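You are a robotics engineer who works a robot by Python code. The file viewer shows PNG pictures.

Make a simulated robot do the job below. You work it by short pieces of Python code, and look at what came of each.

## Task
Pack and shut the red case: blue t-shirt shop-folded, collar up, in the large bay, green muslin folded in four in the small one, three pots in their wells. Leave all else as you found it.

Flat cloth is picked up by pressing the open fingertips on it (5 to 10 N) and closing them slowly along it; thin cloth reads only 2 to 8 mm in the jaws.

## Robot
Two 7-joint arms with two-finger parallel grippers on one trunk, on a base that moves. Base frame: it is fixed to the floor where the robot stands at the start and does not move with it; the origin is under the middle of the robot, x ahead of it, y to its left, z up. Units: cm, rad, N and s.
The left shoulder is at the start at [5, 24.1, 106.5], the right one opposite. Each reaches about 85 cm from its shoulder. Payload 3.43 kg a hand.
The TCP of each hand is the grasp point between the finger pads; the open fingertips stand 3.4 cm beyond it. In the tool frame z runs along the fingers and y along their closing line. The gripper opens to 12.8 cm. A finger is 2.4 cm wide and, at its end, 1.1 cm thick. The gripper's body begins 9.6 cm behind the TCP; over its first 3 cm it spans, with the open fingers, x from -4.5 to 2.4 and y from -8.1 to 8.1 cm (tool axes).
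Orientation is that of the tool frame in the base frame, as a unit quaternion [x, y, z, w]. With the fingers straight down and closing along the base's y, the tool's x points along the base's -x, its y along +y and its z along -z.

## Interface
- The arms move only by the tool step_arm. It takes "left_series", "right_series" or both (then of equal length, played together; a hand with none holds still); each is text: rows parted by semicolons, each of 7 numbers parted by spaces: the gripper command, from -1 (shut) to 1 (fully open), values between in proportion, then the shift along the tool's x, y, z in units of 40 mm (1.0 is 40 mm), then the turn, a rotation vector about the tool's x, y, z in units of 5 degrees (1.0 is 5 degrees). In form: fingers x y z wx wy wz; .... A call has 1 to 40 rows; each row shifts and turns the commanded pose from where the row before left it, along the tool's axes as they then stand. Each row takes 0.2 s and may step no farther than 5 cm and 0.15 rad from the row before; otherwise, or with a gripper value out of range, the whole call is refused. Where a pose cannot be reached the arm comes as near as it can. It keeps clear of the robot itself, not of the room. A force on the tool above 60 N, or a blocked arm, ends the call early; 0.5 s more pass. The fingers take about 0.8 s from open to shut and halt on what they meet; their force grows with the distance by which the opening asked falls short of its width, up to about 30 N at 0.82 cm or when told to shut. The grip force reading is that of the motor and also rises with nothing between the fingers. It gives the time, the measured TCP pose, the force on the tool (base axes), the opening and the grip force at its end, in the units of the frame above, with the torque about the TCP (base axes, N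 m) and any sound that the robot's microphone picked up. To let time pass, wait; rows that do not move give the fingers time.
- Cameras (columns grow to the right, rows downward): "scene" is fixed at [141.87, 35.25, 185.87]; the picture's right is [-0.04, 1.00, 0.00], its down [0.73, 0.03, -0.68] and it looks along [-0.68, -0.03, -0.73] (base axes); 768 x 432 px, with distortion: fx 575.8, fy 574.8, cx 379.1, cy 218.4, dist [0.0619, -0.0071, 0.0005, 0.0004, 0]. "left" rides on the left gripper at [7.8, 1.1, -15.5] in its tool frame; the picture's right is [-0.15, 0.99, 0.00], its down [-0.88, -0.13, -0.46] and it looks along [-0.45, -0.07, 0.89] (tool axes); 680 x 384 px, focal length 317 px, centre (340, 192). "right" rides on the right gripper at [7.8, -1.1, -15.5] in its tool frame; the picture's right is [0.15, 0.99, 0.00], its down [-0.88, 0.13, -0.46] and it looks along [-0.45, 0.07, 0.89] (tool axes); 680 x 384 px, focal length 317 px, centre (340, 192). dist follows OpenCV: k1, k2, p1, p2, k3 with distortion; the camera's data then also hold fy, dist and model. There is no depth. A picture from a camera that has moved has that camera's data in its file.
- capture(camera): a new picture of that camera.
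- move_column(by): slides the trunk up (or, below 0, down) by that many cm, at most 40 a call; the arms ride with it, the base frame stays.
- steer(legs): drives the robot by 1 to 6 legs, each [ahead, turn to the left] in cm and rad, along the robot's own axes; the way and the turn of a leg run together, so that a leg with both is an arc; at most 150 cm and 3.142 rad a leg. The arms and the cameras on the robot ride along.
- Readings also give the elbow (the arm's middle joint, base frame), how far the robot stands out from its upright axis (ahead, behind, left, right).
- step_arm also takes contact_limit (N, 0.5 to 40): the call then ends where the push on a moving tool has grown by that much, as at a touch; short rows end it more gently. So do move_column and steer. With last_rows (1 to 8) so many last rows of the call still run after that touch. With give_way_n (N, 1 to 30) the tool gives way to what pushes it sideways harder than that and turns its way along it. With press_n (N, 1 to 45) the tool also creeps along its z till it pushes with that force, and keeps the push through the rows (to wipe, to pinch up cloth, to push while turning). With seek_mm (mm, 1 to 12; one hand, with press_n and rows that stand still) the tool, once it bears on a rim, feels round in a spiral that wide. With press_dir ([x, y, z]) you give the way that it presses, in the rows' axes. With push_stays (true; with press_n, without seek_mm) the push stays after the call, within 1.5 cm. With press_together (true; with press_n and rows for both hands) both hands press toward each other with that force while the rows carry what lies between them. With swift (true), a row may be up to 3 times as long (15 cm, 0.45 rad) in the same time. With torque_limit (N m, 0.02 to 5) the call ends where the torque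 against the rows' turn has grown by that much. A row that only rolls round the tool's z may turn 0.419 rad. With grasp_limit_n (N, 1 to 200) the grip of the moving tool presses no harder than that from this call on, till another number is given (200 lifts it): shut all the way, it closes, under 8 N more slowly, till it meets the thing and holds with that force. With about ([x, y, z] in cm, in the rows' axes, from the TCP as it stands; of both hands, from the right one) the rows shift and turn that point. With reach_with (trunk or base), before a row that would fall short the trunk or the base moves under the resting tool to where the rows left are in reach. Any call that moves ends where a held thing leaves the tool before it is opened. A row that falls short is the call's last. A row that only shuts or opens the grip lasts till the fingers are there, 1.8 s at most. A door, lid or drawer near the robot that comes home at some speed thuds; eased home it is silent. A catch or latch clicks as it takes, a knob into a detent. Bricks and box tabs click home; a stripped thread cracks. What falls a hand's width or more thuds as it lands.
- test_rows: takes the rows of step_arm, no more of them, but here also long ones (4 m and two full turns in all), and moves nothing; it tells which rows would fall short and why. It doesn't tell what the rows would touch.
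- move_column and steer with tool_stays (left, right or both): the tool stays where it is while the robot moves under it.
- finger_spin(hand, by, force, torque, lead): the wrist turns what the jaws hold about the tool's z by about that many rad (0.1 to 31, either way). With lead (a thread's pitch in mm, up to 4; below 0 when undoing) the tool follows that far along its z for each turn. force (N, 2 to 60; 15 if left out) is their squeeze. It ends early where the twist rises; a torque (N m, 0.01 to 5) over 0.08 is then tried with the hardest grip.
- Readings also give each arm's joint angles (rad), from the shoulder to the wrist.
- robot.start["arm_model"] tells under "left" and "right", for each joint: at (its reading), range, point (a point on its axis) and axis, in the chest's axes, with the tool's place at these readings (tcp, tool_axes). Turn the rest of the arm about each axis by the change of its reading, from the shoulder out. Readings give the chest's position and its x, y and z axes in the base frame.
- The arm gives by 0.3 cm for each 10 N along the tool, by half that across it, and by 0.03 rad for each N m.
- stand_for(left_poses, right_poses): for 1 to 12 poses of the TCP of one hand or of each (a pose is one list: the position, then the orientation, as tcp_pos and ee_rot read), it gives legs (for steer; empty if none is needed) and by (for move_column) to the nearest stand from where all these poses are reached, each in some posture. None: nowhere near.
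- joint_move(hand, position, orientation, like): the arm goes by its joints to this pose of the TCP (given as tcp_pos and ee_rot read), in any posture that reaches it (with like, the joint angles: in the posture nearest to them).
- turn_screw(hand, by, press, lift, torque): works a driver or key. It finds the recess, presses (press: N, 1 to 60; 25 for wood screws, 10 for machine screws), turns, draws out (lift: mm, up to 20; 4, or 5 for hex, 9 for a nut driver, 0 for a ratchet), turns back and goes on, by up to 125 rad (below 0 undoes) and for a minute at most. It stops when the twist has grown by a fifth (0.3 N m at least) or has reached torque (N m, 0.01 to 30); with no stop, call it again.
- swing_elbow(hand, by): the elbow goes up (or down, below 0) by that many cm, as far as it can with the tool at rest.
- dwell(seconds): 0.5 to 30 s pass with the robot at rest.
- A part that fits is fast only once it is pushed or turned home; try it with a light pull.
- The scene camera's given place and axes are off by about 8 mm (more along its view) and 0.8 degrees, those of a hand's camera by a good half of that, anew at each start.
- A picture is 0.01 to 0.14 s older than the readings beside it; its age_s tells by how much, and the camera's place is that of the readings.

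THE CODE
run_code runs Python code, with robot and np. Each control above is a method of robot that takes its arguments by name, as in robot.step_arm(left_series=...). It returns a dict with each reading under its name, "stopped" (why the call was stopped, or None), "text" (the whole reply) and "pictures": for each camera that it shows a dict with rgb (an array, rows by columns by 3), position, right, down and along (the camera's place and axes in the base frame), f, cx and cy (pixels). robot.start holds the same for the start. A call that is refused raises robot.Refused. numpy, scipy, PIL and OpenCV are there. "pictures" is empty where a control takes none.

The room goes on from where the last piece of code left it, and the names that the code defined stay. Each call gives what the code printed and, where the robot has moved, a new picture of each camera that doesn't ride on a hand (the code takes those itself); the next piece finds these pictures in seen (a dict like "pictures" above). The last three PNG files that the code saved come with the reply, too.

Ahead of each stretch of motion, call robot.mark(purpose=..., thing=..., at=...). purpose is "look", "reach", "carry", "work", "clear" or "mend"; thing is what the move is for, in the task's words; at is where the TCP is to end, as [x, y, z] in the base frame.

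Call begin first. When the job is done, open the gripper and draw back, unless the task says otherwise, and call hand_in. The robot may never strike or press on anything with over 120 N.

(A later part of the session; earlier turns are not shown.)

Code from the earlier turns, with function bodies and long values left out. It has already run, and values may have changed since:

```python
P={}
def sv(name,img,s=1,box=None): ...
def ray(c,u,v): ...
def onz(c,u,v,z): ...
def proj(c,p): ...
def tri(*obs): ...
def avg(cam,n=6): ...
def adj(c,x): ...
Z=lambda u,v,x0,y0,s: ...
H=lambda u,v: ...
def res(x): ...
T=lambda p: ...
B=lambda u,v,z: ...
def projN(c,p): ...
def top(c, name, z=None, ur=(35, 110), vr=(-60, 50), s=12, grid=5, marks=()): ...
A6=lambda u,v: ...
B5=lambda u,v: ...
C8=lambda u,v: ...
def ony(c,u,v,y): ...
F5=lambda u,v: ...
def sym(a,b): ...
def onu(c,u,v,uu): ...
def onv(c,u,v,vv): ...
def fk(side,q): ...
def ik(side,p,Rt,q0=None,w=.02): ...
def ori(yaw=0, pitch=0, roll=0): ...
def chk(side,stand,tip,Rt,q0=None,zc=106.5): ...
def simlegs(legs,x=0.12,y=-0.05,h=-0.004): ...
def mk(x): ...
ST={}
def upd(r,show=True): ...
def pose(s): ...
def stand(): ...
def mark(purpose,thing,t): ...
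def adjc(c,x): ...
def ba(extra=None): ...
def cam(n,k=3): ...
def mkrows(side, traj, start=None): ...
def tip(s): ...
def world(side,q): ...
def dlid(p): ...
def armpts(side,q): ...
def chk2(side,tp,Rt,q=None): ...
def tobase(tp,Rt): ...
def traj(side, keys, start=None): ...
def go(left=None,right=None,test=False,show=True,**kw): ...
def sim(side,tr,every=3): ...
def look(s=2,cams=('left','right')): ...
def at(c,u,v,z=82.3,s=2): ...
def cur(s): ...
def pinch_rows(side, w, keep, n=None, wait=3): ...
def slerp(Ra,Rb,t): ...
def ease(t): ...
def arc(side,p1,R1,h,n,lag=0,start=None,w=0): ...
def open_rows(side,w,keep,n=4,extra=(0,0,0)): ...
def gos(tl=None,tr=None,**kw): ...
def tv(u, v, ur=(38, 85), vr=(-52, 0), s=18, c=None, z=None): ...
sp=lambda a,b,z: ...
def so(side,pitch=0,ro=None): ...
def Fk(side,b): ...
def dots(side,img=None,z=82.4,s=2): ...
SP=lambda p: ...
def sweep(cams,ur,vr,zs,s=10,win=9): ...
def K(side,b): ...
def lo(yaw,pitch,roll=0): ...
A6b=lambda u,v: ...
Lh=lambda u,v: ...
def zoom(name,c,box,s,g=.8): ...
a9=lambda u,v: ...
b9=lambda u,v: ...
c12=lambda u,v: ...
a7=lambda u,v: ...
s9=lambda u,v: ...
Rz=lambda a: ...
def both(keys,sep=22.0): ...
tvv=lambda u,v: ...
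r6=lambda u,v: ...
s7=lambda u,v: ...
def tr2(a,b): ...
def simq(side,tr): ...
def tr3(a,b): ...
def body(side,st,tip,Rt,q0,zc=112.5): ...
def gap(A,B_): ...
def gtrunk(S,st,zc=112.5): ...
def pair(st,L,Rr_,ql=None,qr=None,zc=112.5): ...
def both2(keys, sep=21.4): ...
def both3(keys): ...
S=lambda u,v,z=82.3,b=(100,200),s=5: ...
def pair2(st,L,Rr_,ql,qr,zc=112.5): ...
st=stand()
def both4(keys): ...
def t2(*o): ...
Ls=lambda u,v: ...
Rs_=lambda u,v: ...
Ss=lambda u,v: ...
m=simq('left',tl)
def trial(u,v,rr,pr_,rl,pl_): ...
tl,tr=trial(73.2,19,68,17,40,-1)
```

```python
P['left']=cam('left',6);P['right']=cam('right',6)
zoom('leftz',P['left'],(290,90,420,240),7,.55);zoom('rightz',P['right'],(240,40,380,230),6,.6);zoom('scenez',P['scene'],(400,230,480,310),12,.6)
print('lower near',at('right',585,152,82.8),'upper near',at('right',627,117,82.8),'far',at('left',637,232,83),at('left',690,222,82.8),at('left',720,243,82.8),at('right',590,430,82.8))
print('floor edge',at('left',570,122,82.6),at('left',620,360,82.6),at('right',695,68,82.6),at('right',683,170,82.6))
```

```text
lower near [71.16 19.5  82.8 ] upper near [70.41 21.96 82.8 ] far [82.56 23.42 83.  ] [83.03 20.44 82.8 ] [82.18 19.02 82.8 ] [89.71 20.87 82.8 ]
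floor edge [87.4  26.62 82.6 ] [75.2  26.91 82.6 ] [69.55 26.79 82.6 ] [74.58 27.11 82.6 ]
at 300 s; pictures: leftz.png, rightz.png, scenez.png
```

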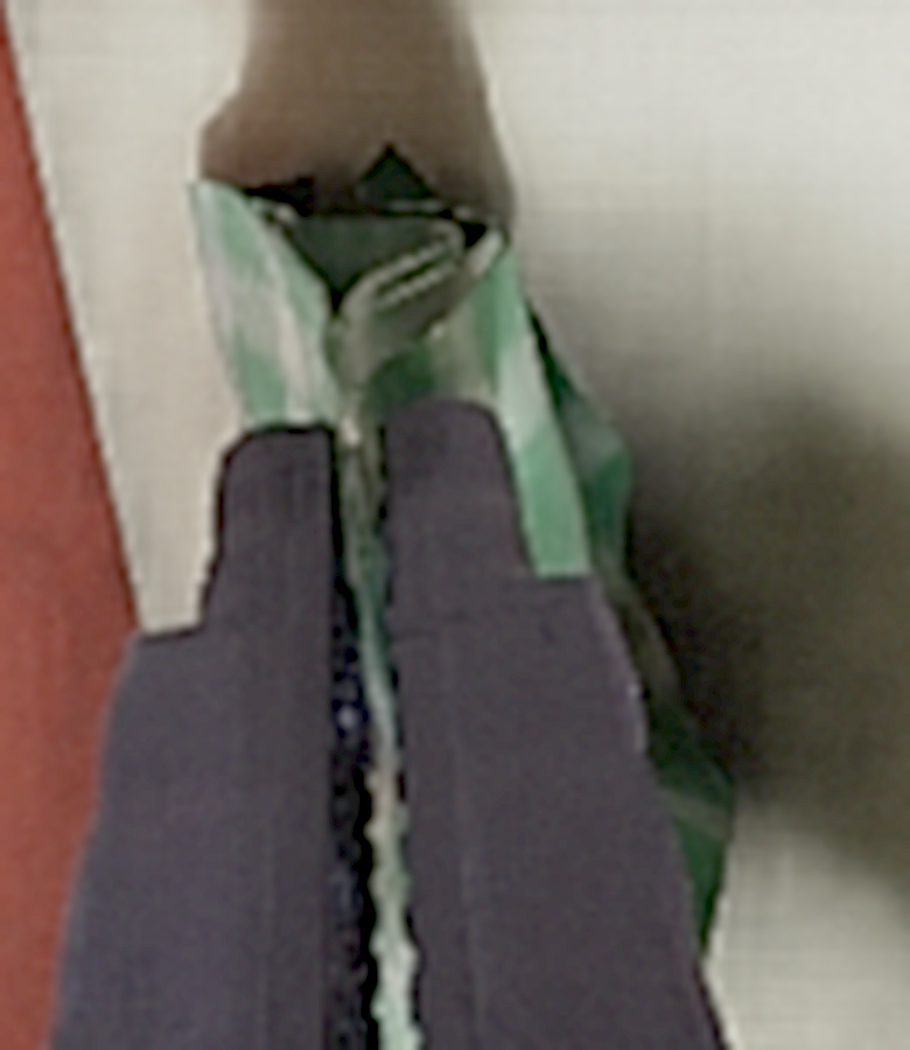

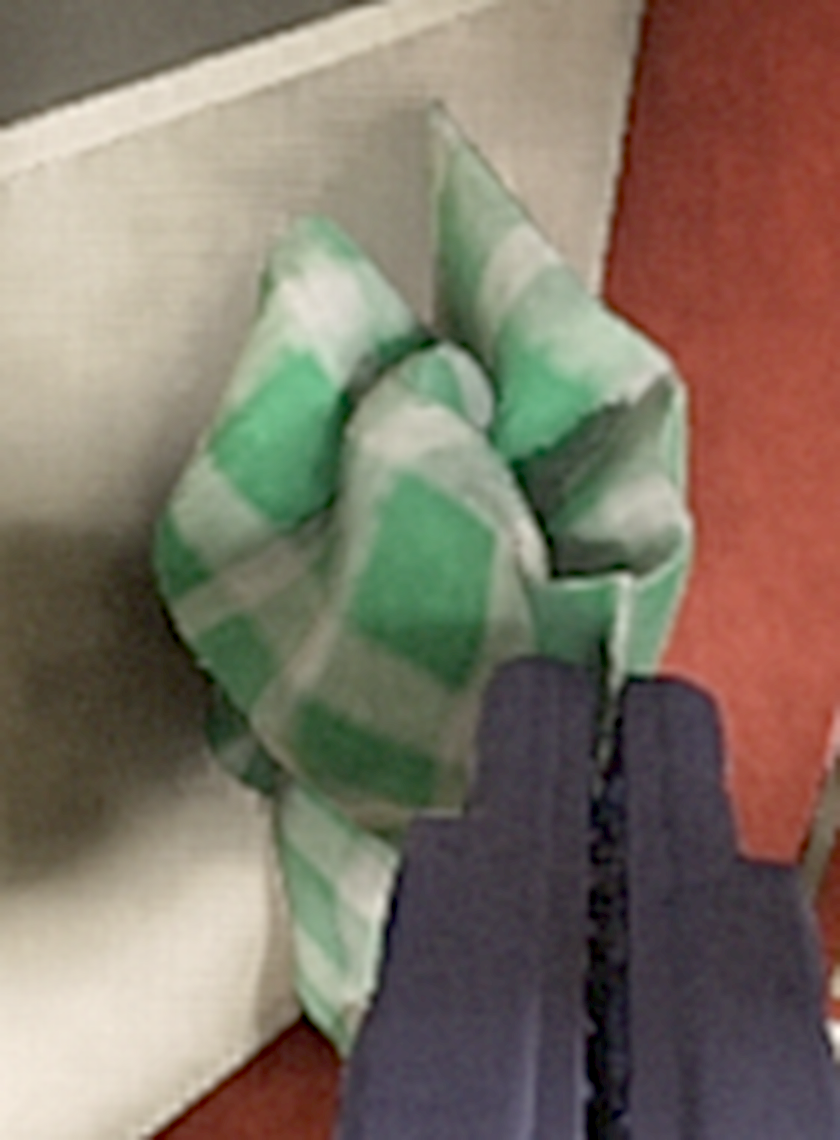

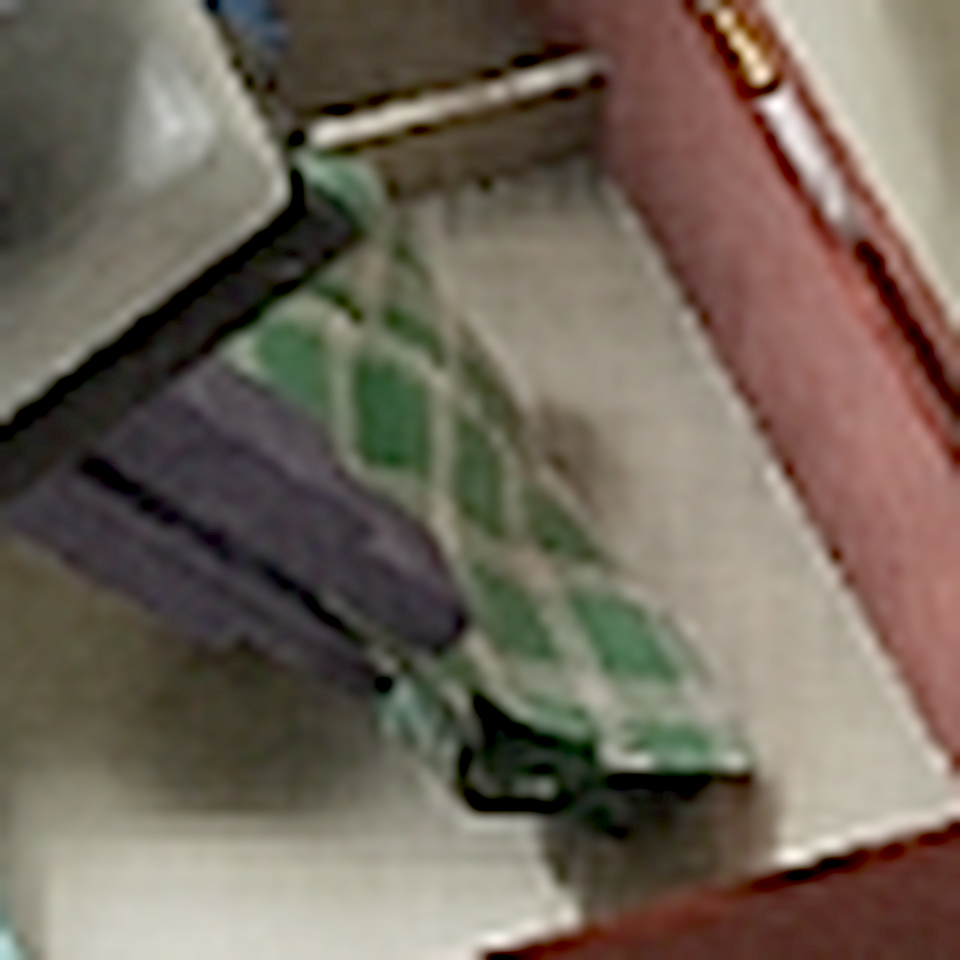

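```python
dr=lambda a:np.array([0,np.sin(np.radians(a)),-np.cos(np.radians(a))])
def PP(u,v,z,rl,rr,pl_,pr_): 
    c=np.array([u,v,z]);return (c+[8.3,0,0]+3.4*dr(rl),ori(180,pl_,rl)),(c+1.5*dr(rr),ori(0,pr_,rr))
qL=ST['left_joint angles'];qR=ST['right_joint angles']
for h in(1.2,7,9,11):
  s2=(st[0],st[1],h);print(h)
  for a in[(73.2,14.3,97,38,56,-1,19),(73.2,22.5,95.3,38,67,0,21),(73.2,12,86.8,34,44,0,22)]:
    print('  ',{k:float(v) for k,v in pair2(s2,*PP(*a),qL,qR).items()})
```

```text
1.2
   {'eL': 0.0, 'eR': 0.0, 'gap': 0.9, 'lid': 11.2, 'q2R': -0.2, 'q3L': -2.18, 'q6L': 1.72, 'trR': 0.0}
   {'eL': 0.0, 'eR': 1.93, 'gap': 2.8, 'lid': 2.8, 'q2R': -0.35, 'q3L': -2.23, 'q6L': 1.61, 'trR': -1.9}
   {'eL': 0.0, 'eR': 0.0, 'gap': 2.8, 'lid': 13.4, 'q2R': -0.24, 'q3L': -2.18, 'q6L': 1.55, 'trR': -0.6}
7
   {'eL': 0.0, 'eR': 0.0, 'gap': 0.3, 'lid': 11.2, 'q2R': -0.06, 'q3L': -2.15, 'q6L': 1.7, 'trR': 1.7}
   {'eL': 0.0, 'eR': 0.0, 'gap': 2.4, 'lid': 2.8, 'q2R': -0.3, 'q3L': -2.19, 'q6L': 1.59, 'trR': -1.6}
   {'eL': 0.0, 'eR': 0.0, 'gap': 2.3, 'lid': 13.4, 'q2R': -0.11, 'q3L': -2.15, 'q6L': 1.55, 'trR': 1.0}
9
   {'eL': 0.0, 'eR': 0.0, 'gap': 0.1, 'lid': 11.2, 'q2R': -0.02, 'q3L': -2.14, 'q6L': 1.7, 'trR': 2.2}
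   {'eL': 0.0, 'eR': 0.0, 'gap': 2.2, 'lid': 2.8, 'q2R': -0.25, 'q3L': -2.18, 'q6L': 1.59, 'trR': -1.1}
   {'eL': 0.0, 'eR': 0.0, 'gap': 2.1, 'lid': 13.4, 'q2R': -0.06, 'q3L': -2.15, 'q6L': 1.55, 'trR': 1.6}
11
   {'eL': 0.0, 'eR': 0.0, 'gap': -0.1, 'lid': 11.2, 'q2R': 0.03, 'q3L': -2.13, 'q6L': 1.7, 'trR': 2.8}
   {'eL': 0.0, 'eR': 0.0, 'gap': 2.1, 'lid': 2.8, 'q2R': -0.2, 'q3L': -2.17, 'q6L': 1.58, 'trR': -0.6}
   {'eL': 0.0, 'eR': 0.0, 'gap': 1.8, 'lid': 13.4, 'q2R': -0.01, 'q3L': -2.14, 'q6L': 1.55, 'trR': 2.1}
at 300 s; pictures: none, as the robot has not moved
```

```python
tl,tr=both4([(9,(73.2,16,97),0,36,66,-1,22)])
print(pair2((st[0],st[1],10.7),tl[-1][:2],tr[-1][:2],qL,qR))
mark('mend','green muslin',tl[-1][0]);r=gos(tl,tr)
r=upd(robot.steer(legs=[[0,.165]],tool_stays='both'));print(stand())
look();P['scene']=cam('scene',4);zoom('scene',P['scene'],(320,170,500,340),6)
```

```text
{'eL': np.float64(0.0), 'eR': np.float64(0.0), 'gap': np.float64(1.8), 'lid': np.float64(9.6), 'q2R': np.float64(0.0), 'q3L': np.float64(-2.13), 'q6L': np.float64(1.68), 'trR': np.float64(2.0)}
t 302.1 stopped: None
left tip [81.45 18.   94.3 ] z [-0.02  0.59 -0.81] w 0.34 g 7.2 F [ 0.76 -1.6  -2.4 ] q [ 1.94  0.41 -2.17  1.12 -1.59  1.7   0.57] el [ 55.63  15.64 121.9 ]
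right tip [73.21 17.35 96.39] z [ 0.37  0.85 -0.38] w 0.18 g 29.9 F [-2.82 -0.6  -0.6 ] q [ 1.31 -0.21 -1.45  1.26 -2.41  0.56 -1.15] el [ 57.83 -35.07 104.9 ]
  | left joints allow a turn about the tool's z of: [3.491, -2.443]
  | right joints allow a turn about the tool's z of: [0.698, -2.094]
t 304.6 stopped: None
left tip [81.29 18.3  94.26] z [-0.02  0.59 -0.81] w 0.34 g 7.1 F [-0.17 -0.69 -1.8 ] q [ 1.83  0.1  -2.11  0.79 -1.59  1.68  0.41] el [ 53.49  11.86 119.6 ]
right tip [73.07 17.6  96.31] z [ 0.37  0.85 -0.38] w 0.18 g 29.5 F [-1.13 -1.49  0.5 ] q [ 1.25 -0.   -1.38  1.45 -2.58  0.67 -1.02] el [ 61.66 -35.19 103.  ]
(np.float64(23.51056439438268), np.float64(-19.73125849654769), np.float64(10.729411204404594))
at 306 s; pictures: scene, left.png, right.png, scene.png
```

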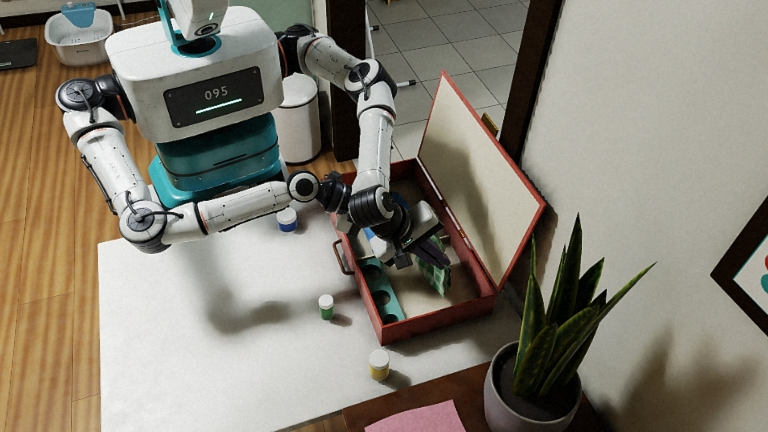

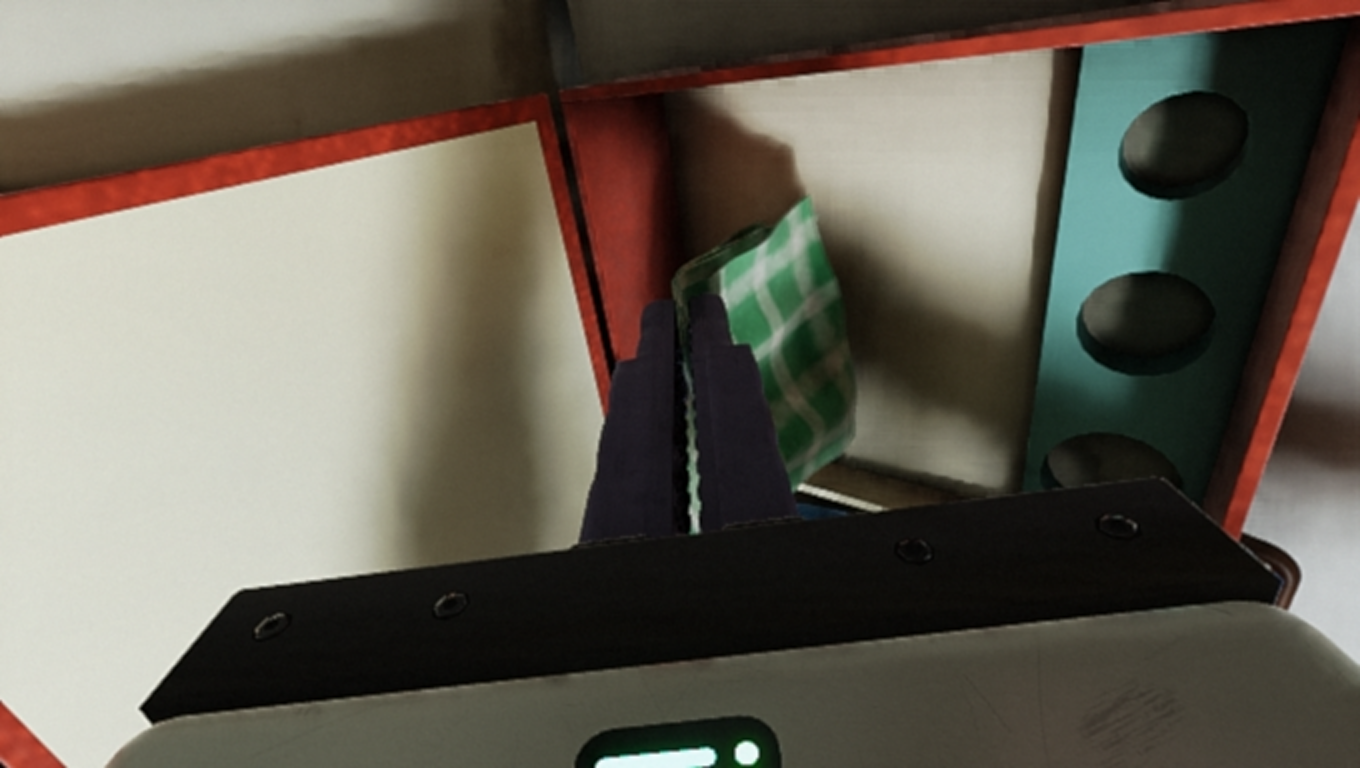

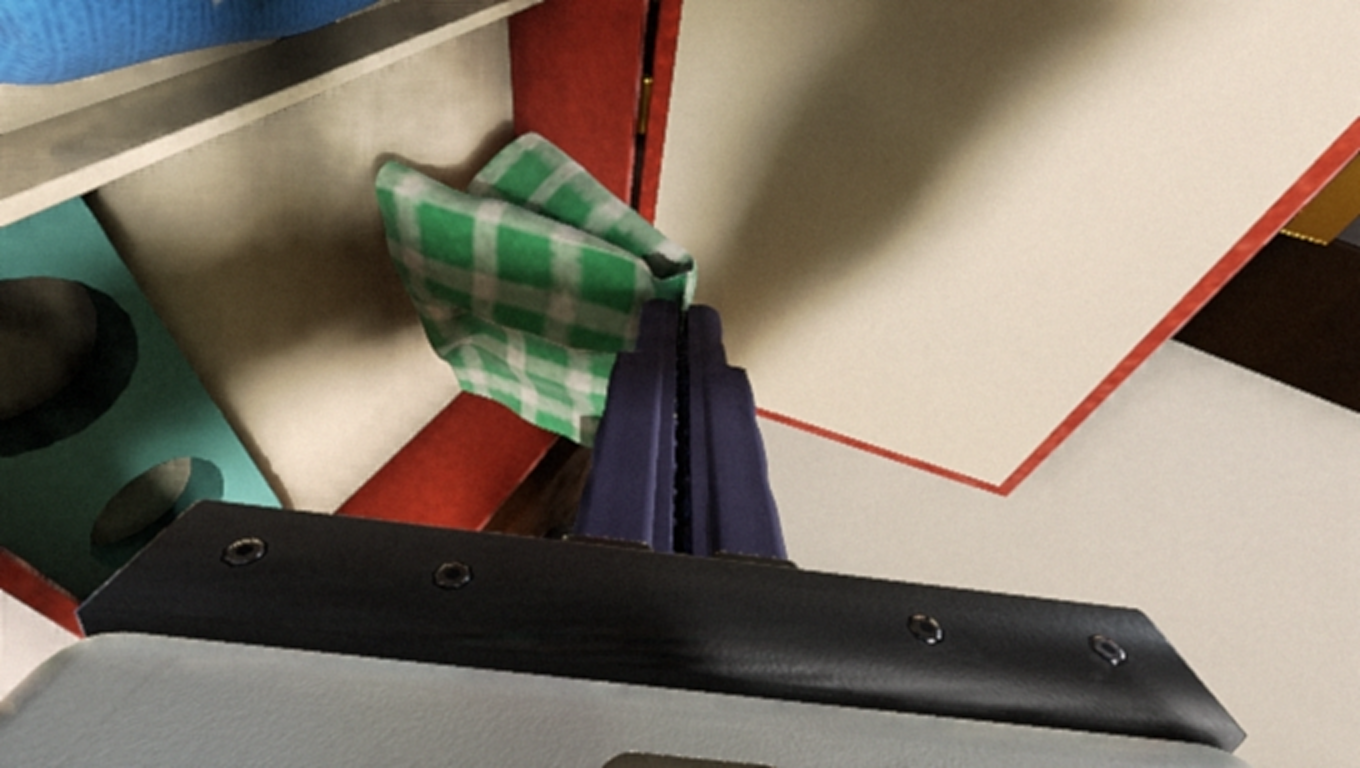

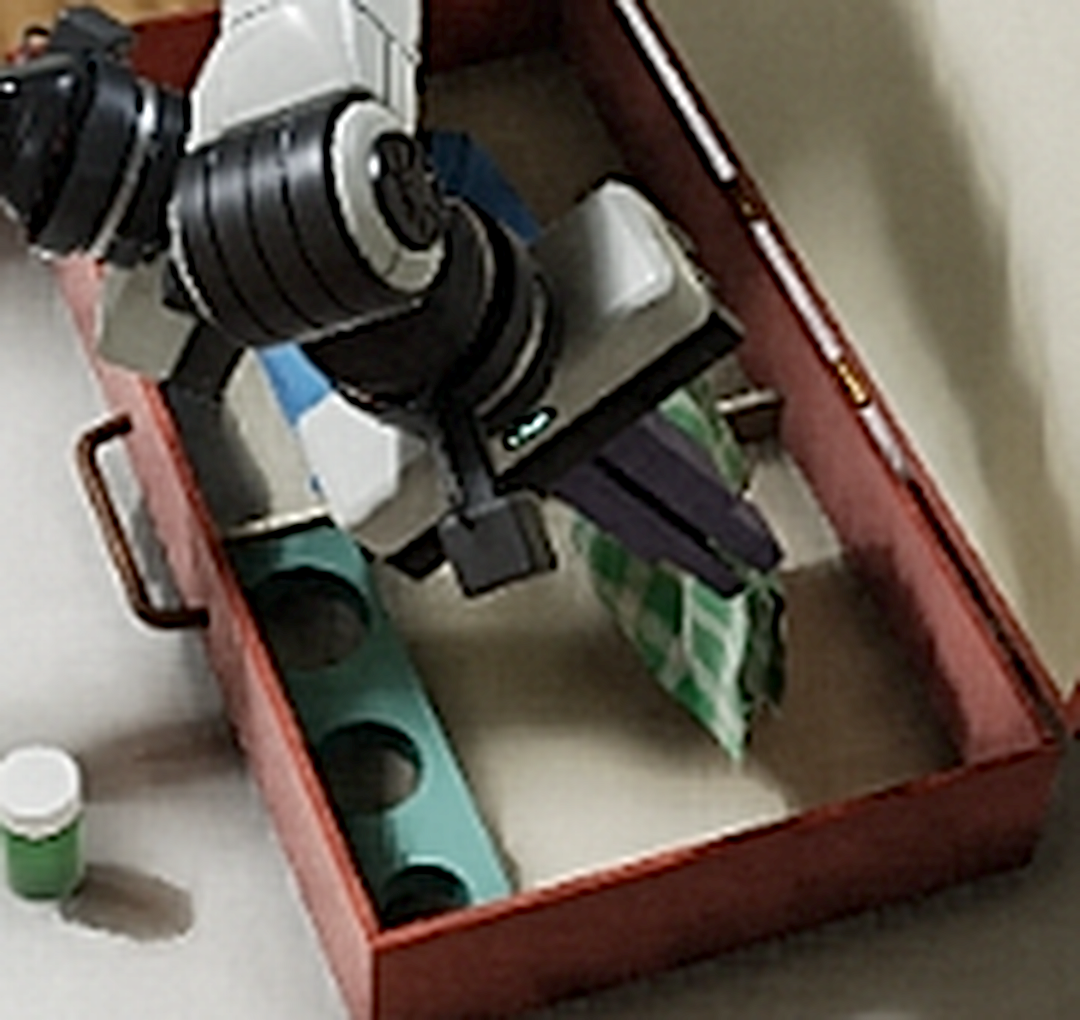

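```python
print('lower near',t2(Ls(856,440),Rs_(380,165)),t2(Rs_(380,165),Ss(575,545)))
print('lower far',t2(Ls(808,196),Ss(738,762)))
print('upper near',t2(Rs_(530,132),Ss(750,490)))
print('upper far',t2(Ls(765,226),Ss(775,712)))
print('wells',at('left',1183,145,84.2),at('left',1146,323,84.2),'back floor edge',at('left',664,95,82.6),at('right',510,20,82.6))
st=stand()
def trial(v):
    tl,tr=both4([(7,(73.2,v-.5,96.8),0,39,68,0,21),(10,(73.2,v,95.6),0,40,68,0,21),(15,(73.2,v-4,94.0),0,40,64,0,21),(21,(73.2,v-7.8,91.6),0,39,58,0,21),(26,(73.2,v-10.3,89.2),0,38,52,0,22)])
    t=robot.test_rows(left_series=mkrows('left',tl),right_series=mkrows('right',tr))['text']
    print(v,t[:140],[float(pair2(st,tl[i][:2],tr[i][:2],ST['left_joint angles'],ST['right_joint angles'])['gap']) for i in(9,15,20,25)]);return tl,tr
for v in(23,23.5,24): trial(v)
```

```text
lower near (array([71.01, 16.7 , 84.57]), [0.29, 0.29]) (array([71.38, 17.11, 84.12]), [0.27, 0.27])
lower far (array([83.19, 18.21, 85.07]), [0.1, 0.1])
upper near (array([72.17, 23.67, 85.74]), [0.21, 0.21])
upper far (array([81.97, 20.13, 85.54]), [0.14, 0.14])
wells [84.61  5.96 84.2 ] [78.69  5.91 84.2 ] back floor edge [87.45 26.74 82.6 ] [69.47 27.06 82.6 ]
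23 every row is in reach [1.9, 1.6, 1.5, 1.4]
23.5 every row is in reach [1.9, 1.6, 1.5, 1.5]
24 every row is in reach [1.9, 1.6, 1.5, 1.5]
at 306 s; pictures: scene
```

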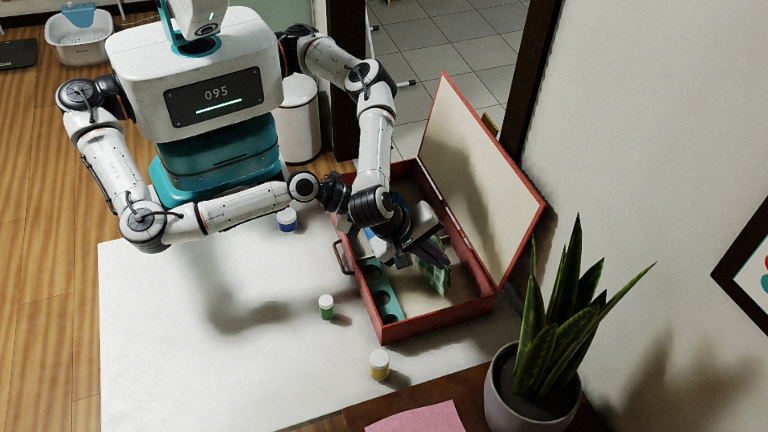

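```python
tl,tr=both4([(7,(73.4,22.7,96.8),0,39,68,0,21),(10,(73.4,23.2,95.6),0,40,68,0,21),(15,(73.4,19.4,94.2),0,40,64,0,21),(21,(73.4,15.4,91.8),0,39,58,0,21),(27,(73.4,12.7,89.0),0,38,52,0,22)])
m=simq('left',tl);print(m)
mark('carry','green muslin',tl[-1][0]);r=gos(tl,tr)
look();P['scene']=cam('scene',4);zoom('scene',P['scene'],(320,170,500,340),6)
```

```text
(array([18.52,  0.1 ]), 'left 26 [81.7  14.79 86.32] [ 1.69 -0.   -2.15  0.74 -1.64  1.6   0.52] 0.0 [ 54.63   8.99 114.99] [23.29  7.74]')
t 311.3 stopped: None
left tip [81.73 14.81 86.38] z [ 0.    0.62 -0.78] w 0.34 g 7.1 F [-0.15  0.17 -1.8 ] q [ 1.68  0.01 -2.14  0.74 -1.66  1.61  0.52] el [ 54.71   9.01 114.9 ]
right tip [73.38 13.94 88.07] z [ 0.37  0.73 -0.57] w 0.18 g 30.2 F [-0.43  0.82  3.1 ] q [ 1.28  0.02 -1.51  1.44 -2.46  0.78 -1.12] el [ 62.07 -35.79 103.6 ]
  | left joints allow a turn about the tool's z of: [3.491, -2.443]
  | right joints allow a turn about the tool's z of: [1.745, -3.316]
at 311 s; pictures: scene, left.png, right.png, scene.png
```

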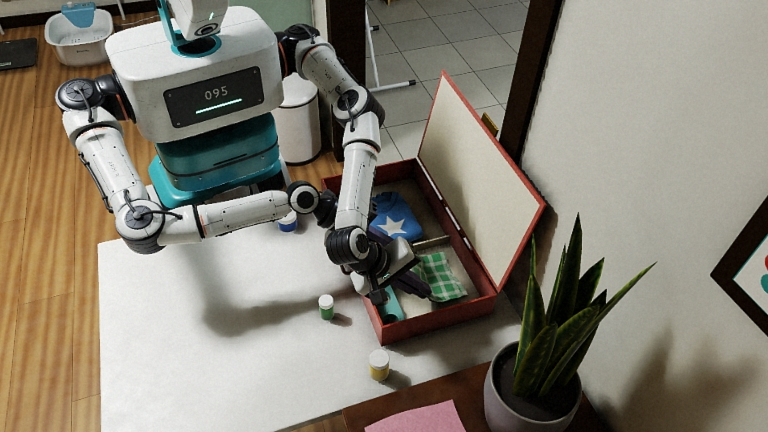

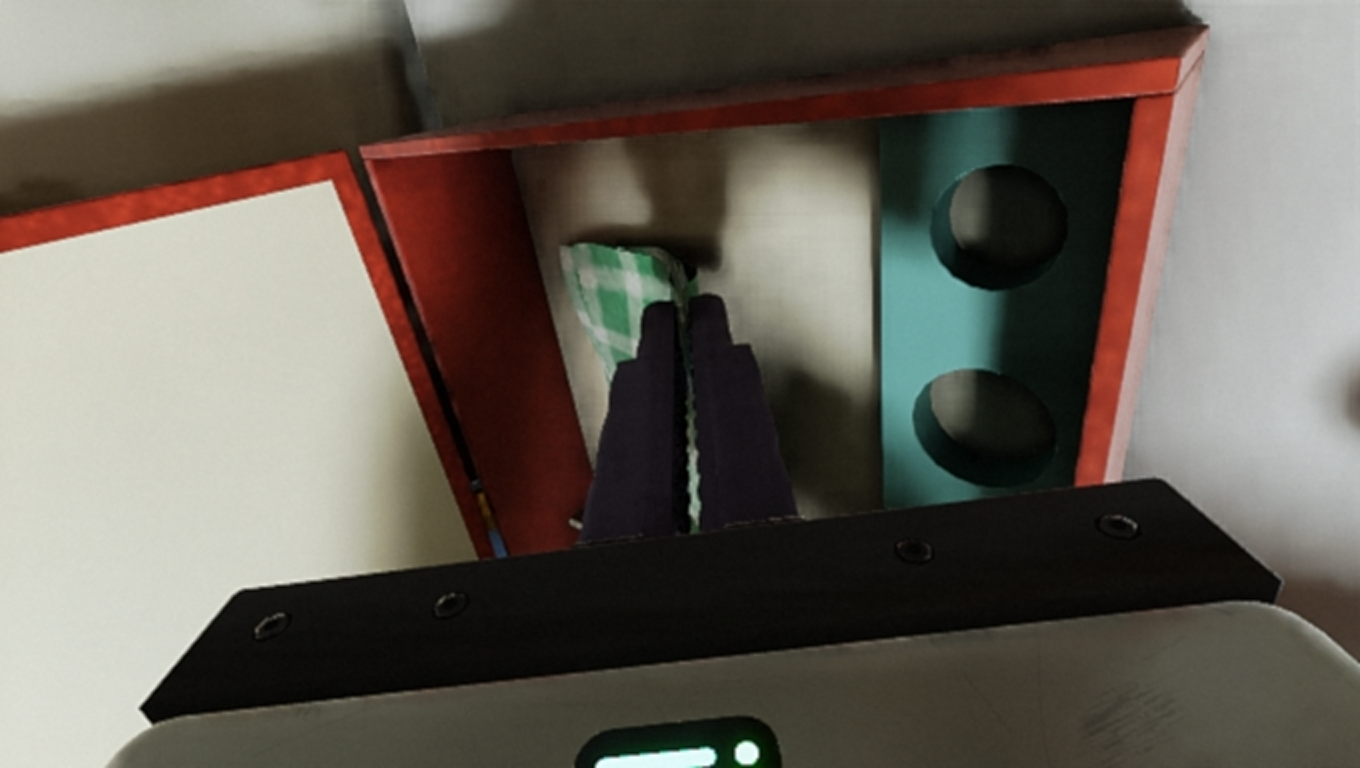

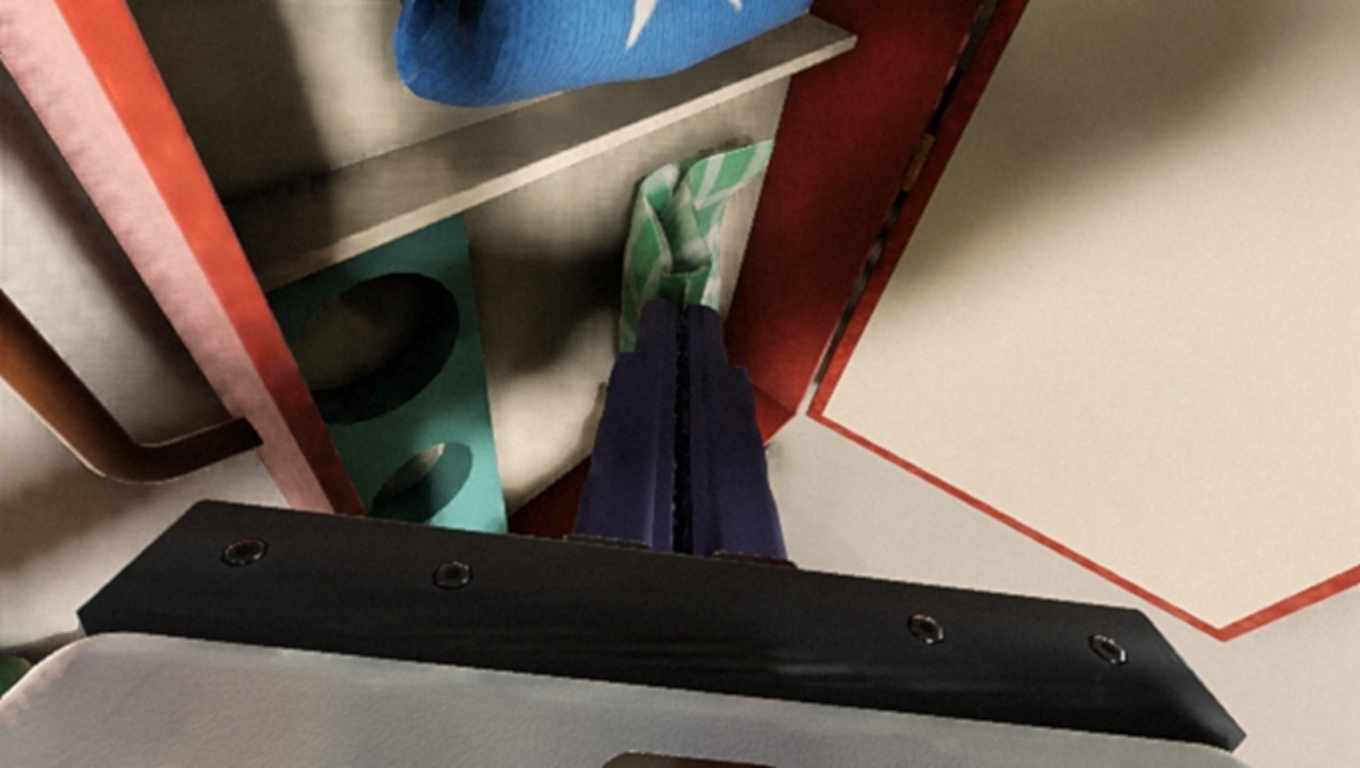

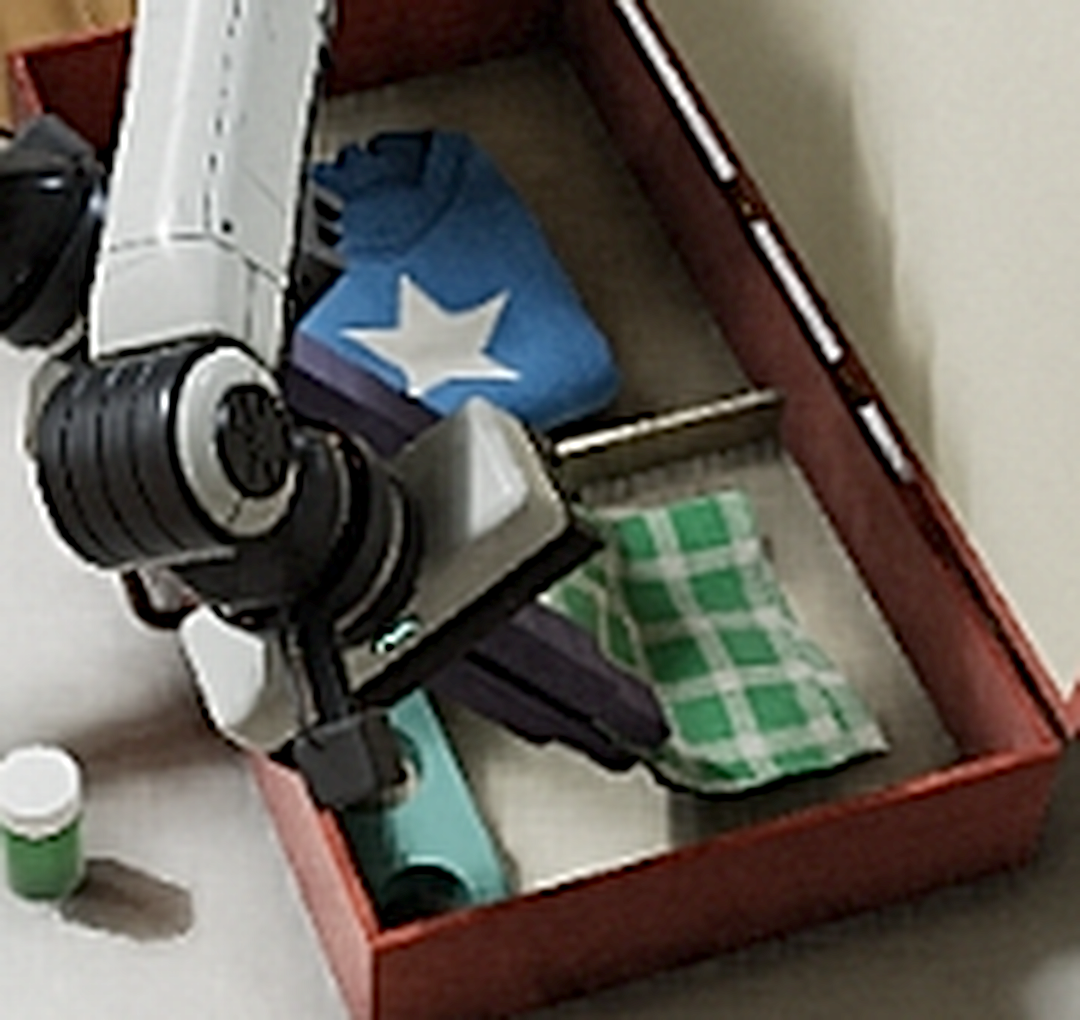

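```python
RLf=ori(180,0,38);RRf=ori(0,22,45)
pLf=np.array([81.7,13.3,84.3]);pRf=np.array([73.4,12.2,84.9])
tl=traj('left',[(8,pLf,RLf,0)]);tr=traj('right',[(8,pRf,RRf,0)])
mark('carry','green muslin',pLf);r=gos(tl,tr)
print(RLf[:,1],RRf[:,1])
# left: +y finger is the lower one; right: -y finger is the lower one
ol=open_rows('left',1.8,+1,4);orr=open_rows('right',1.8,-1,4);ol+=[ol[-1]]*2;orr+=[orr[-1]]*2
pl,Rl,_=ol[-1];pr,Rr,_=orr[-1]
tl=ol+traj('left',[(6,pl-4.2*Rl[:,2]+[0,-.8,0],Rl,1.8),(11,pl-9.5*Rl[:,2]+[0,-.8,0],Rl,1.8)],start=(pl,Rl,1.8))
tr=orr+traj('right',[(6,pr-4.2*Rr[:,2]+[0,-.5,0],Rr,1.8),(11,pr-10.5*Rr[:,2]+[0,-.5,.5],Rr,1.8)],start=(pr,Rr,1.8))
mark('clear','green muslin',tl[-1][0]);r=gos(tl,tr)
look();P['scene']=cam('scene',4);zoom('scene',P['scene'],(320,170,500,340),6)
```

```text
t 313.2 stopped: None
left tip [81.7  13.26 84.32] z [ 0.    0.61 -0.79] w 0.34 g 7.1 F [ 0.61 -0.89 -0.3 ] q [ 1.64 -0.03 -2.13  0.72 -1.66  1.59  0.55] el [ 54.97   8.05 113.7 ]
right tip [73.48 12.18 84.89] z [ 0.38  0.65 -0.65] w 0.18 g 30.1 F [-1.28  1.37  1.6 ] q [ 1.29  0.01 -1.55  1.42 -2.41  0.85 -1.16] el [ 62.09 -35.47 103.9 ]
  | left joints allow a turn about the tool's z of: [3.491, -2.443]
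  | right joints allow a turn about the tool's z of: [1.92, -2.793]
[-0.   -0.79 -0.62] [0.   0.71 0.71]
t 317.1 stopped: None
left tip [81.75  7.22 92.25] z [-0.    0.61 -0.79] w 1.85 g 0.1 F [ 0.67 -1.02 -1.9 ] q [ 1.75 -0.17 -2.07  0.61 -1.61  1.75  0.5 ] el [ 54.81   3.59 116.9 ]
right tip [69.52  5.24 92.78] z [ 0.38  0.65 -0.65] w 1.77 g 0.1 F [ 0.54 -0.54  1.1 ] q [ 1.4   0.23 -1.47  1.84 -2.34  1.06 -1.05] el [ 63.68 -42.02 107.5 ]
  | left joints allow a turn about the tool's z of: [3.491, -2.443]
  | right joints allow a turn about the tool's z of: [1.571, -3.491]
at 317 s; pictures: scene, left.png, right.png, scene.png
```

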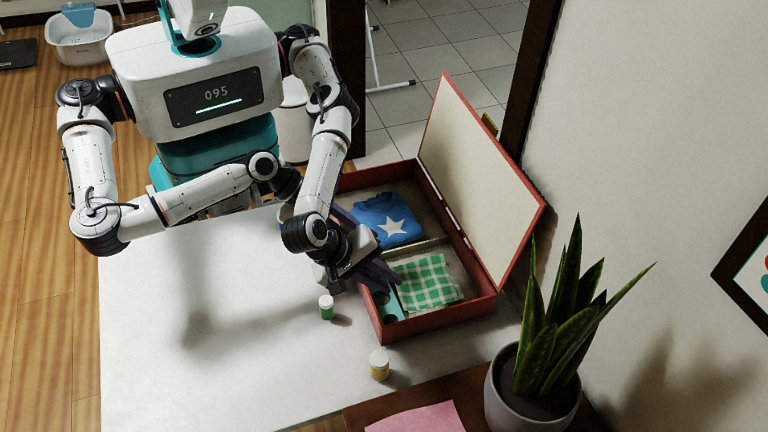

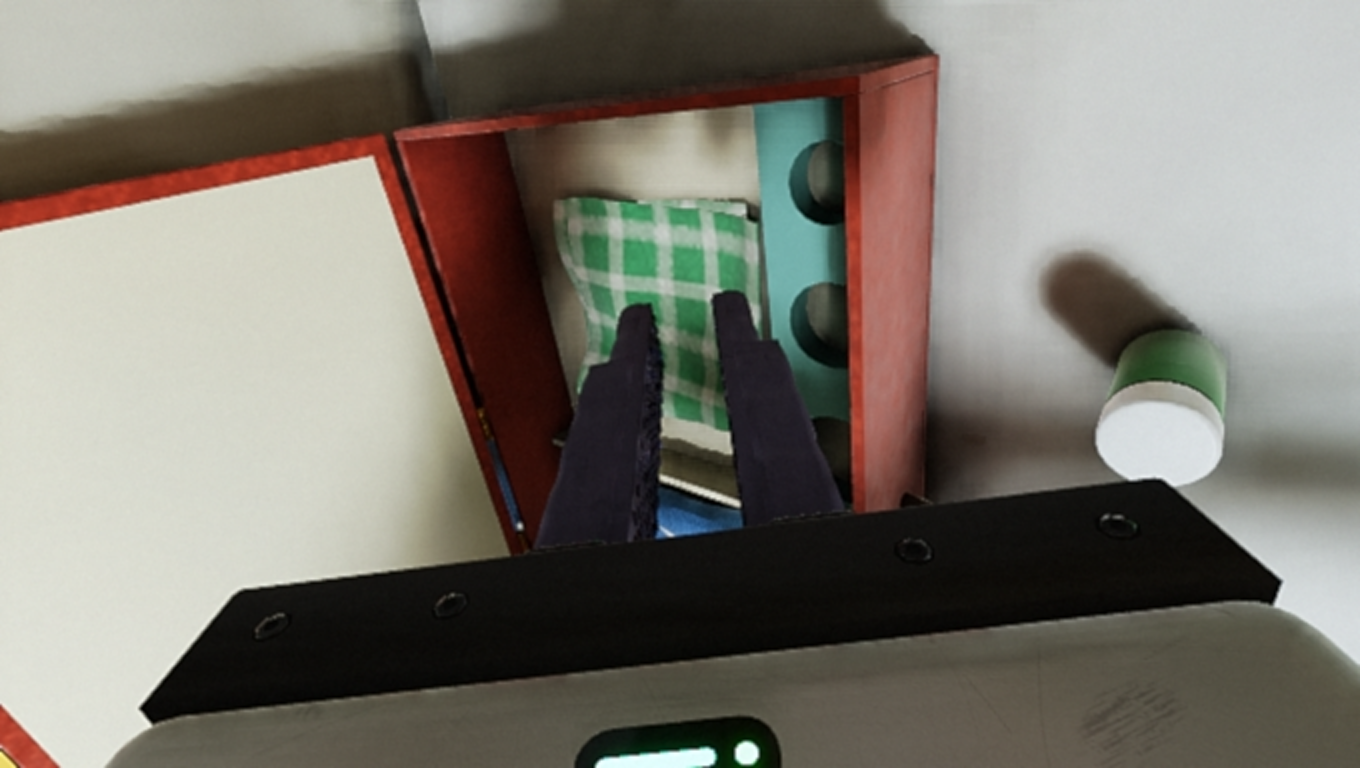

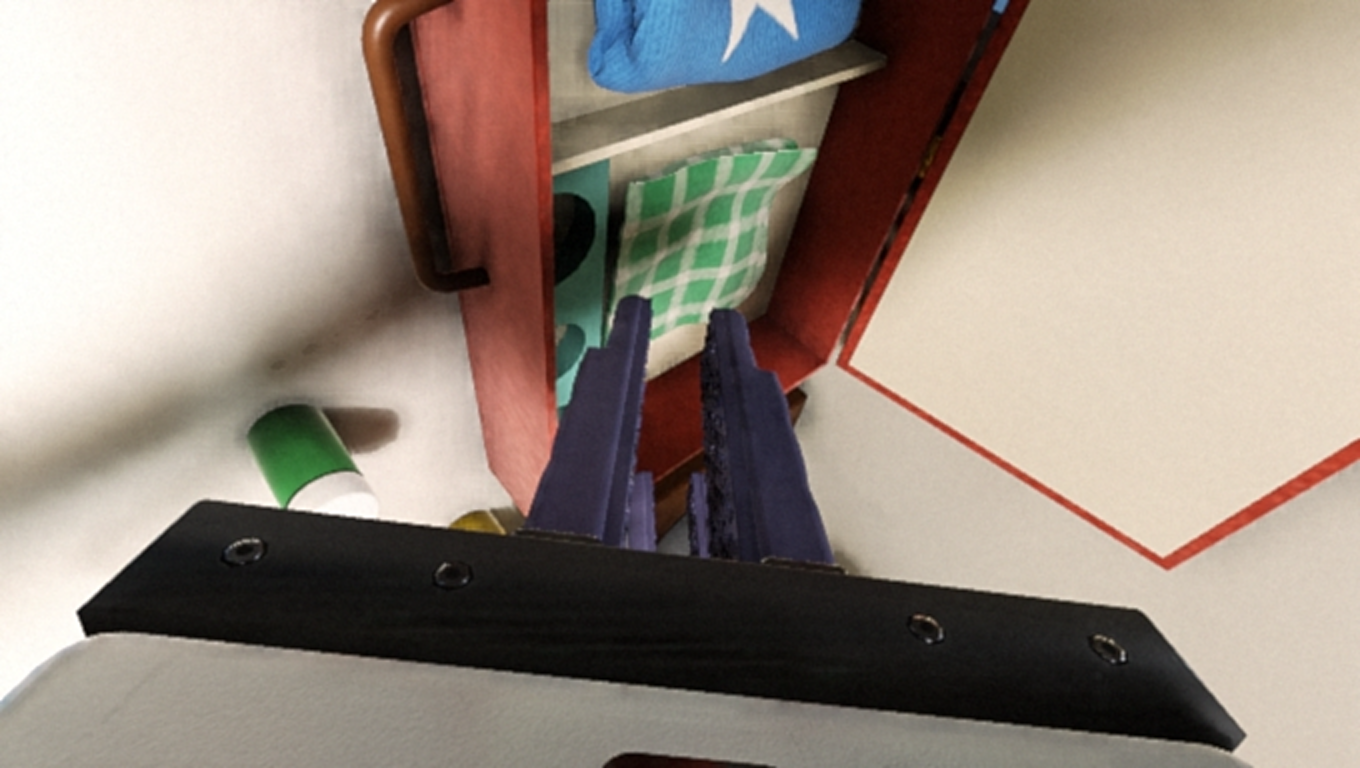

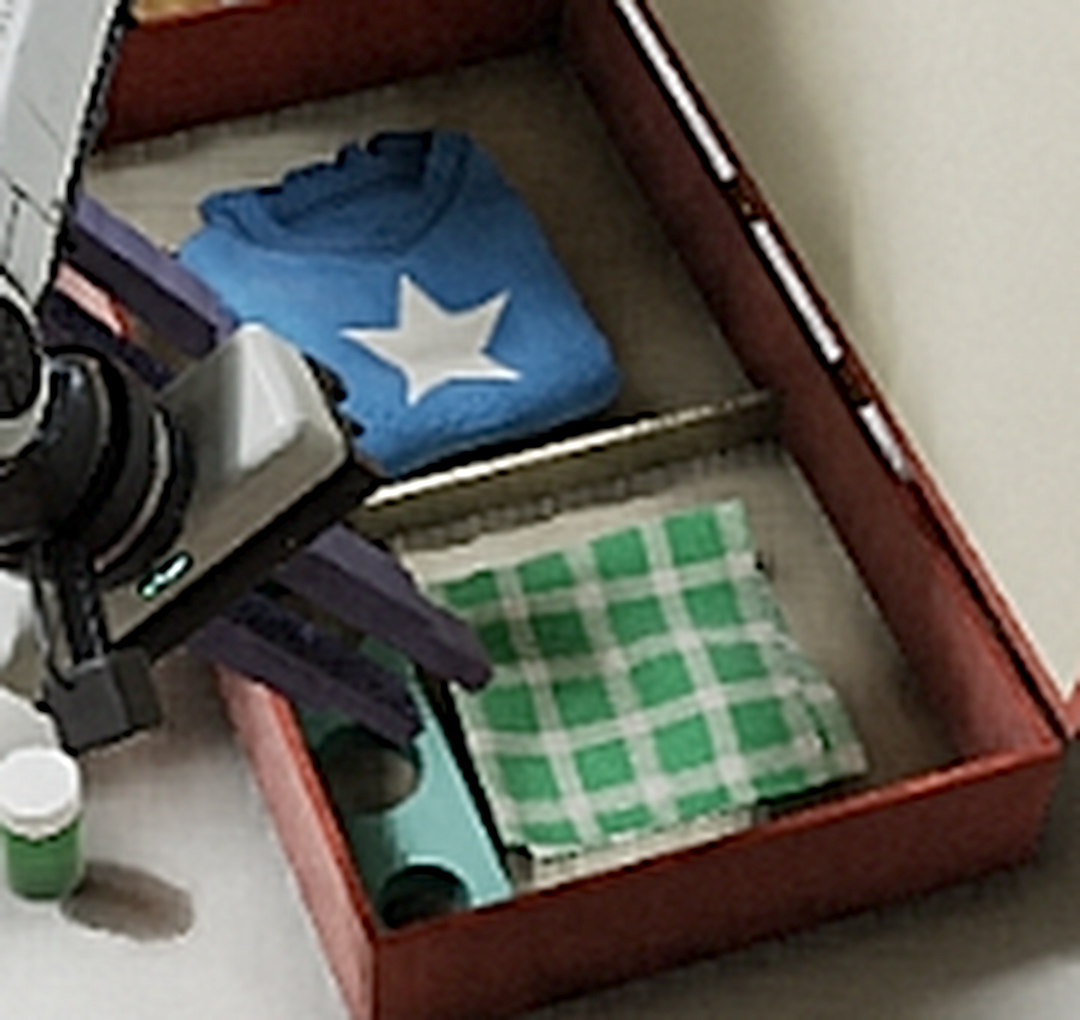

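```python
def one(st,tip,Rt,q0):
    q,e,el,S_=body('left',st,tip,Rt,q0);return 'q %s e %.2f el %s lid %.1f trunk %.1f'%(q,e,el,(dlid(S_[:,:3])-S_[:,3]).min(),gtrunk(S_,st))
q0=np.array([1.9,.3,-2.0,1.1,-1.2,1.5,.5])
for h in(1,-4):
  s2=(23.5,-19.73,h);print('heading',h)
  for nm,tip,Rt,q7 in[('green',(77.6,-5.6,85.5),ori(270),2.2),('gwell',(84.45,6,86),ori(270),2.2),('gwell hi',(84.45,6,96),ori(270),2.2),('gwell90',(84.45,6,86),ori(90),-1),
     ('yellow',(93.7,.25,85.5),ori(180,18),.5),('yellow hi',(91,.25,96),ori(180,18),.5),('ywell+',(78.5,6,86),Rz(90)@ori(180,18),2.2),('ywell-',(78.5,6,86),Rz(-90)@ori(180,18),-1),
     ('blue',(49.9,-7.7,84.5),ori(270),2.2),('blue180',(49.9,-7.7,84.5),ori(180),1),('bwell',(71.55,6,85),ori(270),2.2)]:
    q0[6]=q7;print(' ',nm,one(s2,tip,Rt,q0))
```

```text
heading 1
  green q [ 1.84  0.38 -2.02  1.33 -1.23  1.31  2.4 ] e 0.00 el [ 56.55  14.69 119.55] lid 13.2 trunk 7.1
  gwell q [ 1.77  0.43 -2.01  0.92 -1.21  1.4   1.98] e 0.00 el [ 56.46  16.13 117.34] lid 11.2 trunk 7.8
  gwell hi q [ 1.91  0.39 -1.97  0.84 -1.16  1.59  1.94] e 0.00 el [ 55.82  15.1  121.58] lid 13.6 trunk 7.2
  gwell90 q [ 1.77  0.43 -2.01  0.92 -1.2   1.4  -1.16] e 0.00 el [ 56.47  16.1  117.38] lid 11.3 trunk 7.8
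  yellow q [ 1.72  0.28 -2.03  0.83 -1.33  1.1   0.51] e 0.00 el [ 58.04  11.76 116.27] lid 15.3 trunk 6.0
  yellow hi q [ 1.93  0.36 -1.99  1.   -1.3   1.26  0.57] e 0.00 el [ 55.97  14.12 122.19] lid 14.7 trunk 6.8
  ywell+ q [ 1.9   0.4  -2.16  1.31 -1.37  1.45  2.35] e 0.00 el [ 55.96  15.35 120.82] lid 13.1 trunk 7.4
  ywell- q [ 1.77  0.78 -1.93  1.28 -1.07  1.28 -1.2 ] e 0.00 el [ 50.86  25.22 116.38] lid 2.2 trunk 11.8
  blue q [ 2.58  0.09 -2.52  2.42 -0.94  0.48  2.95] e 0.27 el [ 45.98   6.28 137.82] lid 24.5 trunk 2.1
  blue180 q [ 1.94  0.59 -1.96  2.43 -1.5   1.23  1.76] e 0.00 el [ 53.14  20.5  121.44] lid 8.8 trunk 6.3
  bwell q [ 1.93  0.78 -2.09  1.69 -1.34  1.29  2.37] e 0.00 el [ 49.89  25.33 119.85] lid 4.0 trunk 11.9
heading -4
  green q [ 1.88  0.52 -2.05  1.45 -1.26  1.3   2.46] e 0.00 el [ 57.88  15.83 120.02] lid 12.3 trunk 8.8
  gwell q [ 1.82  0.59 -2.05  1.08 -1.23  1.38  2.05] e 0.00 el [ 57.33  17.97 118.09] lid 9.6 trunk 9.8
  gwell hi q [ 1.96  0.56 -2.    1.01 -1.18  1.57  2.02] e 0.00 el [ 56.56  17.23 122.15] lid 12.0 trunk 9.3
  gwell90 q [ 1.82  0.59 -2.05  1.08 -1.23  1.38 -1.09] e 0.00 el [ 57.34  17.95 118.14] lid 9.7 trunk 9.8
  yellow q [ 1.77  0.45 -2.06  1.01 -1.38  1.08  0.61] e 0.00 el [ 59.23  13.83 117.33] lid 13.5 trunk 8.1
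  yellow hi q [ 1.98  0.52 -2.02  1.15 -1.34  1.25  0.64] e 0.00 el [ 56.99  15.89 122.69] lid 13.4 trunk 8.7
  ywell+ q [ 1.94  0.54 -2.19  1.43 -1.4   1.45  2.41] e 0.00 el [ 57.18  16.56 121.3 ] lid 12.2 trunk 9.1
  ywell- q [ 1.81  0.93 -1.98  1.39 -1.1   1.26 -1.16] e 0.00 el [ 51.36  26.33 116.56] lid 1.3 trunk 13.5
  blue q [ 2.57  0.19 -2.52  2.44 -0.92  0.58  2.95] e 1.79 el [ 48.38   7.3  137.45] lid 23.8 trunk 1.1
  blue180 q [ 2.22  0.52 -2.24  2.46 -1.38  0.98  1.75] e 0.73 el [ 53.83  16.49 128.27] lid 16.2 trunk 5.3
  bwell q [ 1.97  0.92 -2.12  1.78 -1.38  1.31  2.41] e 0.00 el [ 50.63  26.33 119.34] lid 2.9 trunk 13.5
at 317 s; pictures: none, as the robot has not moved
```

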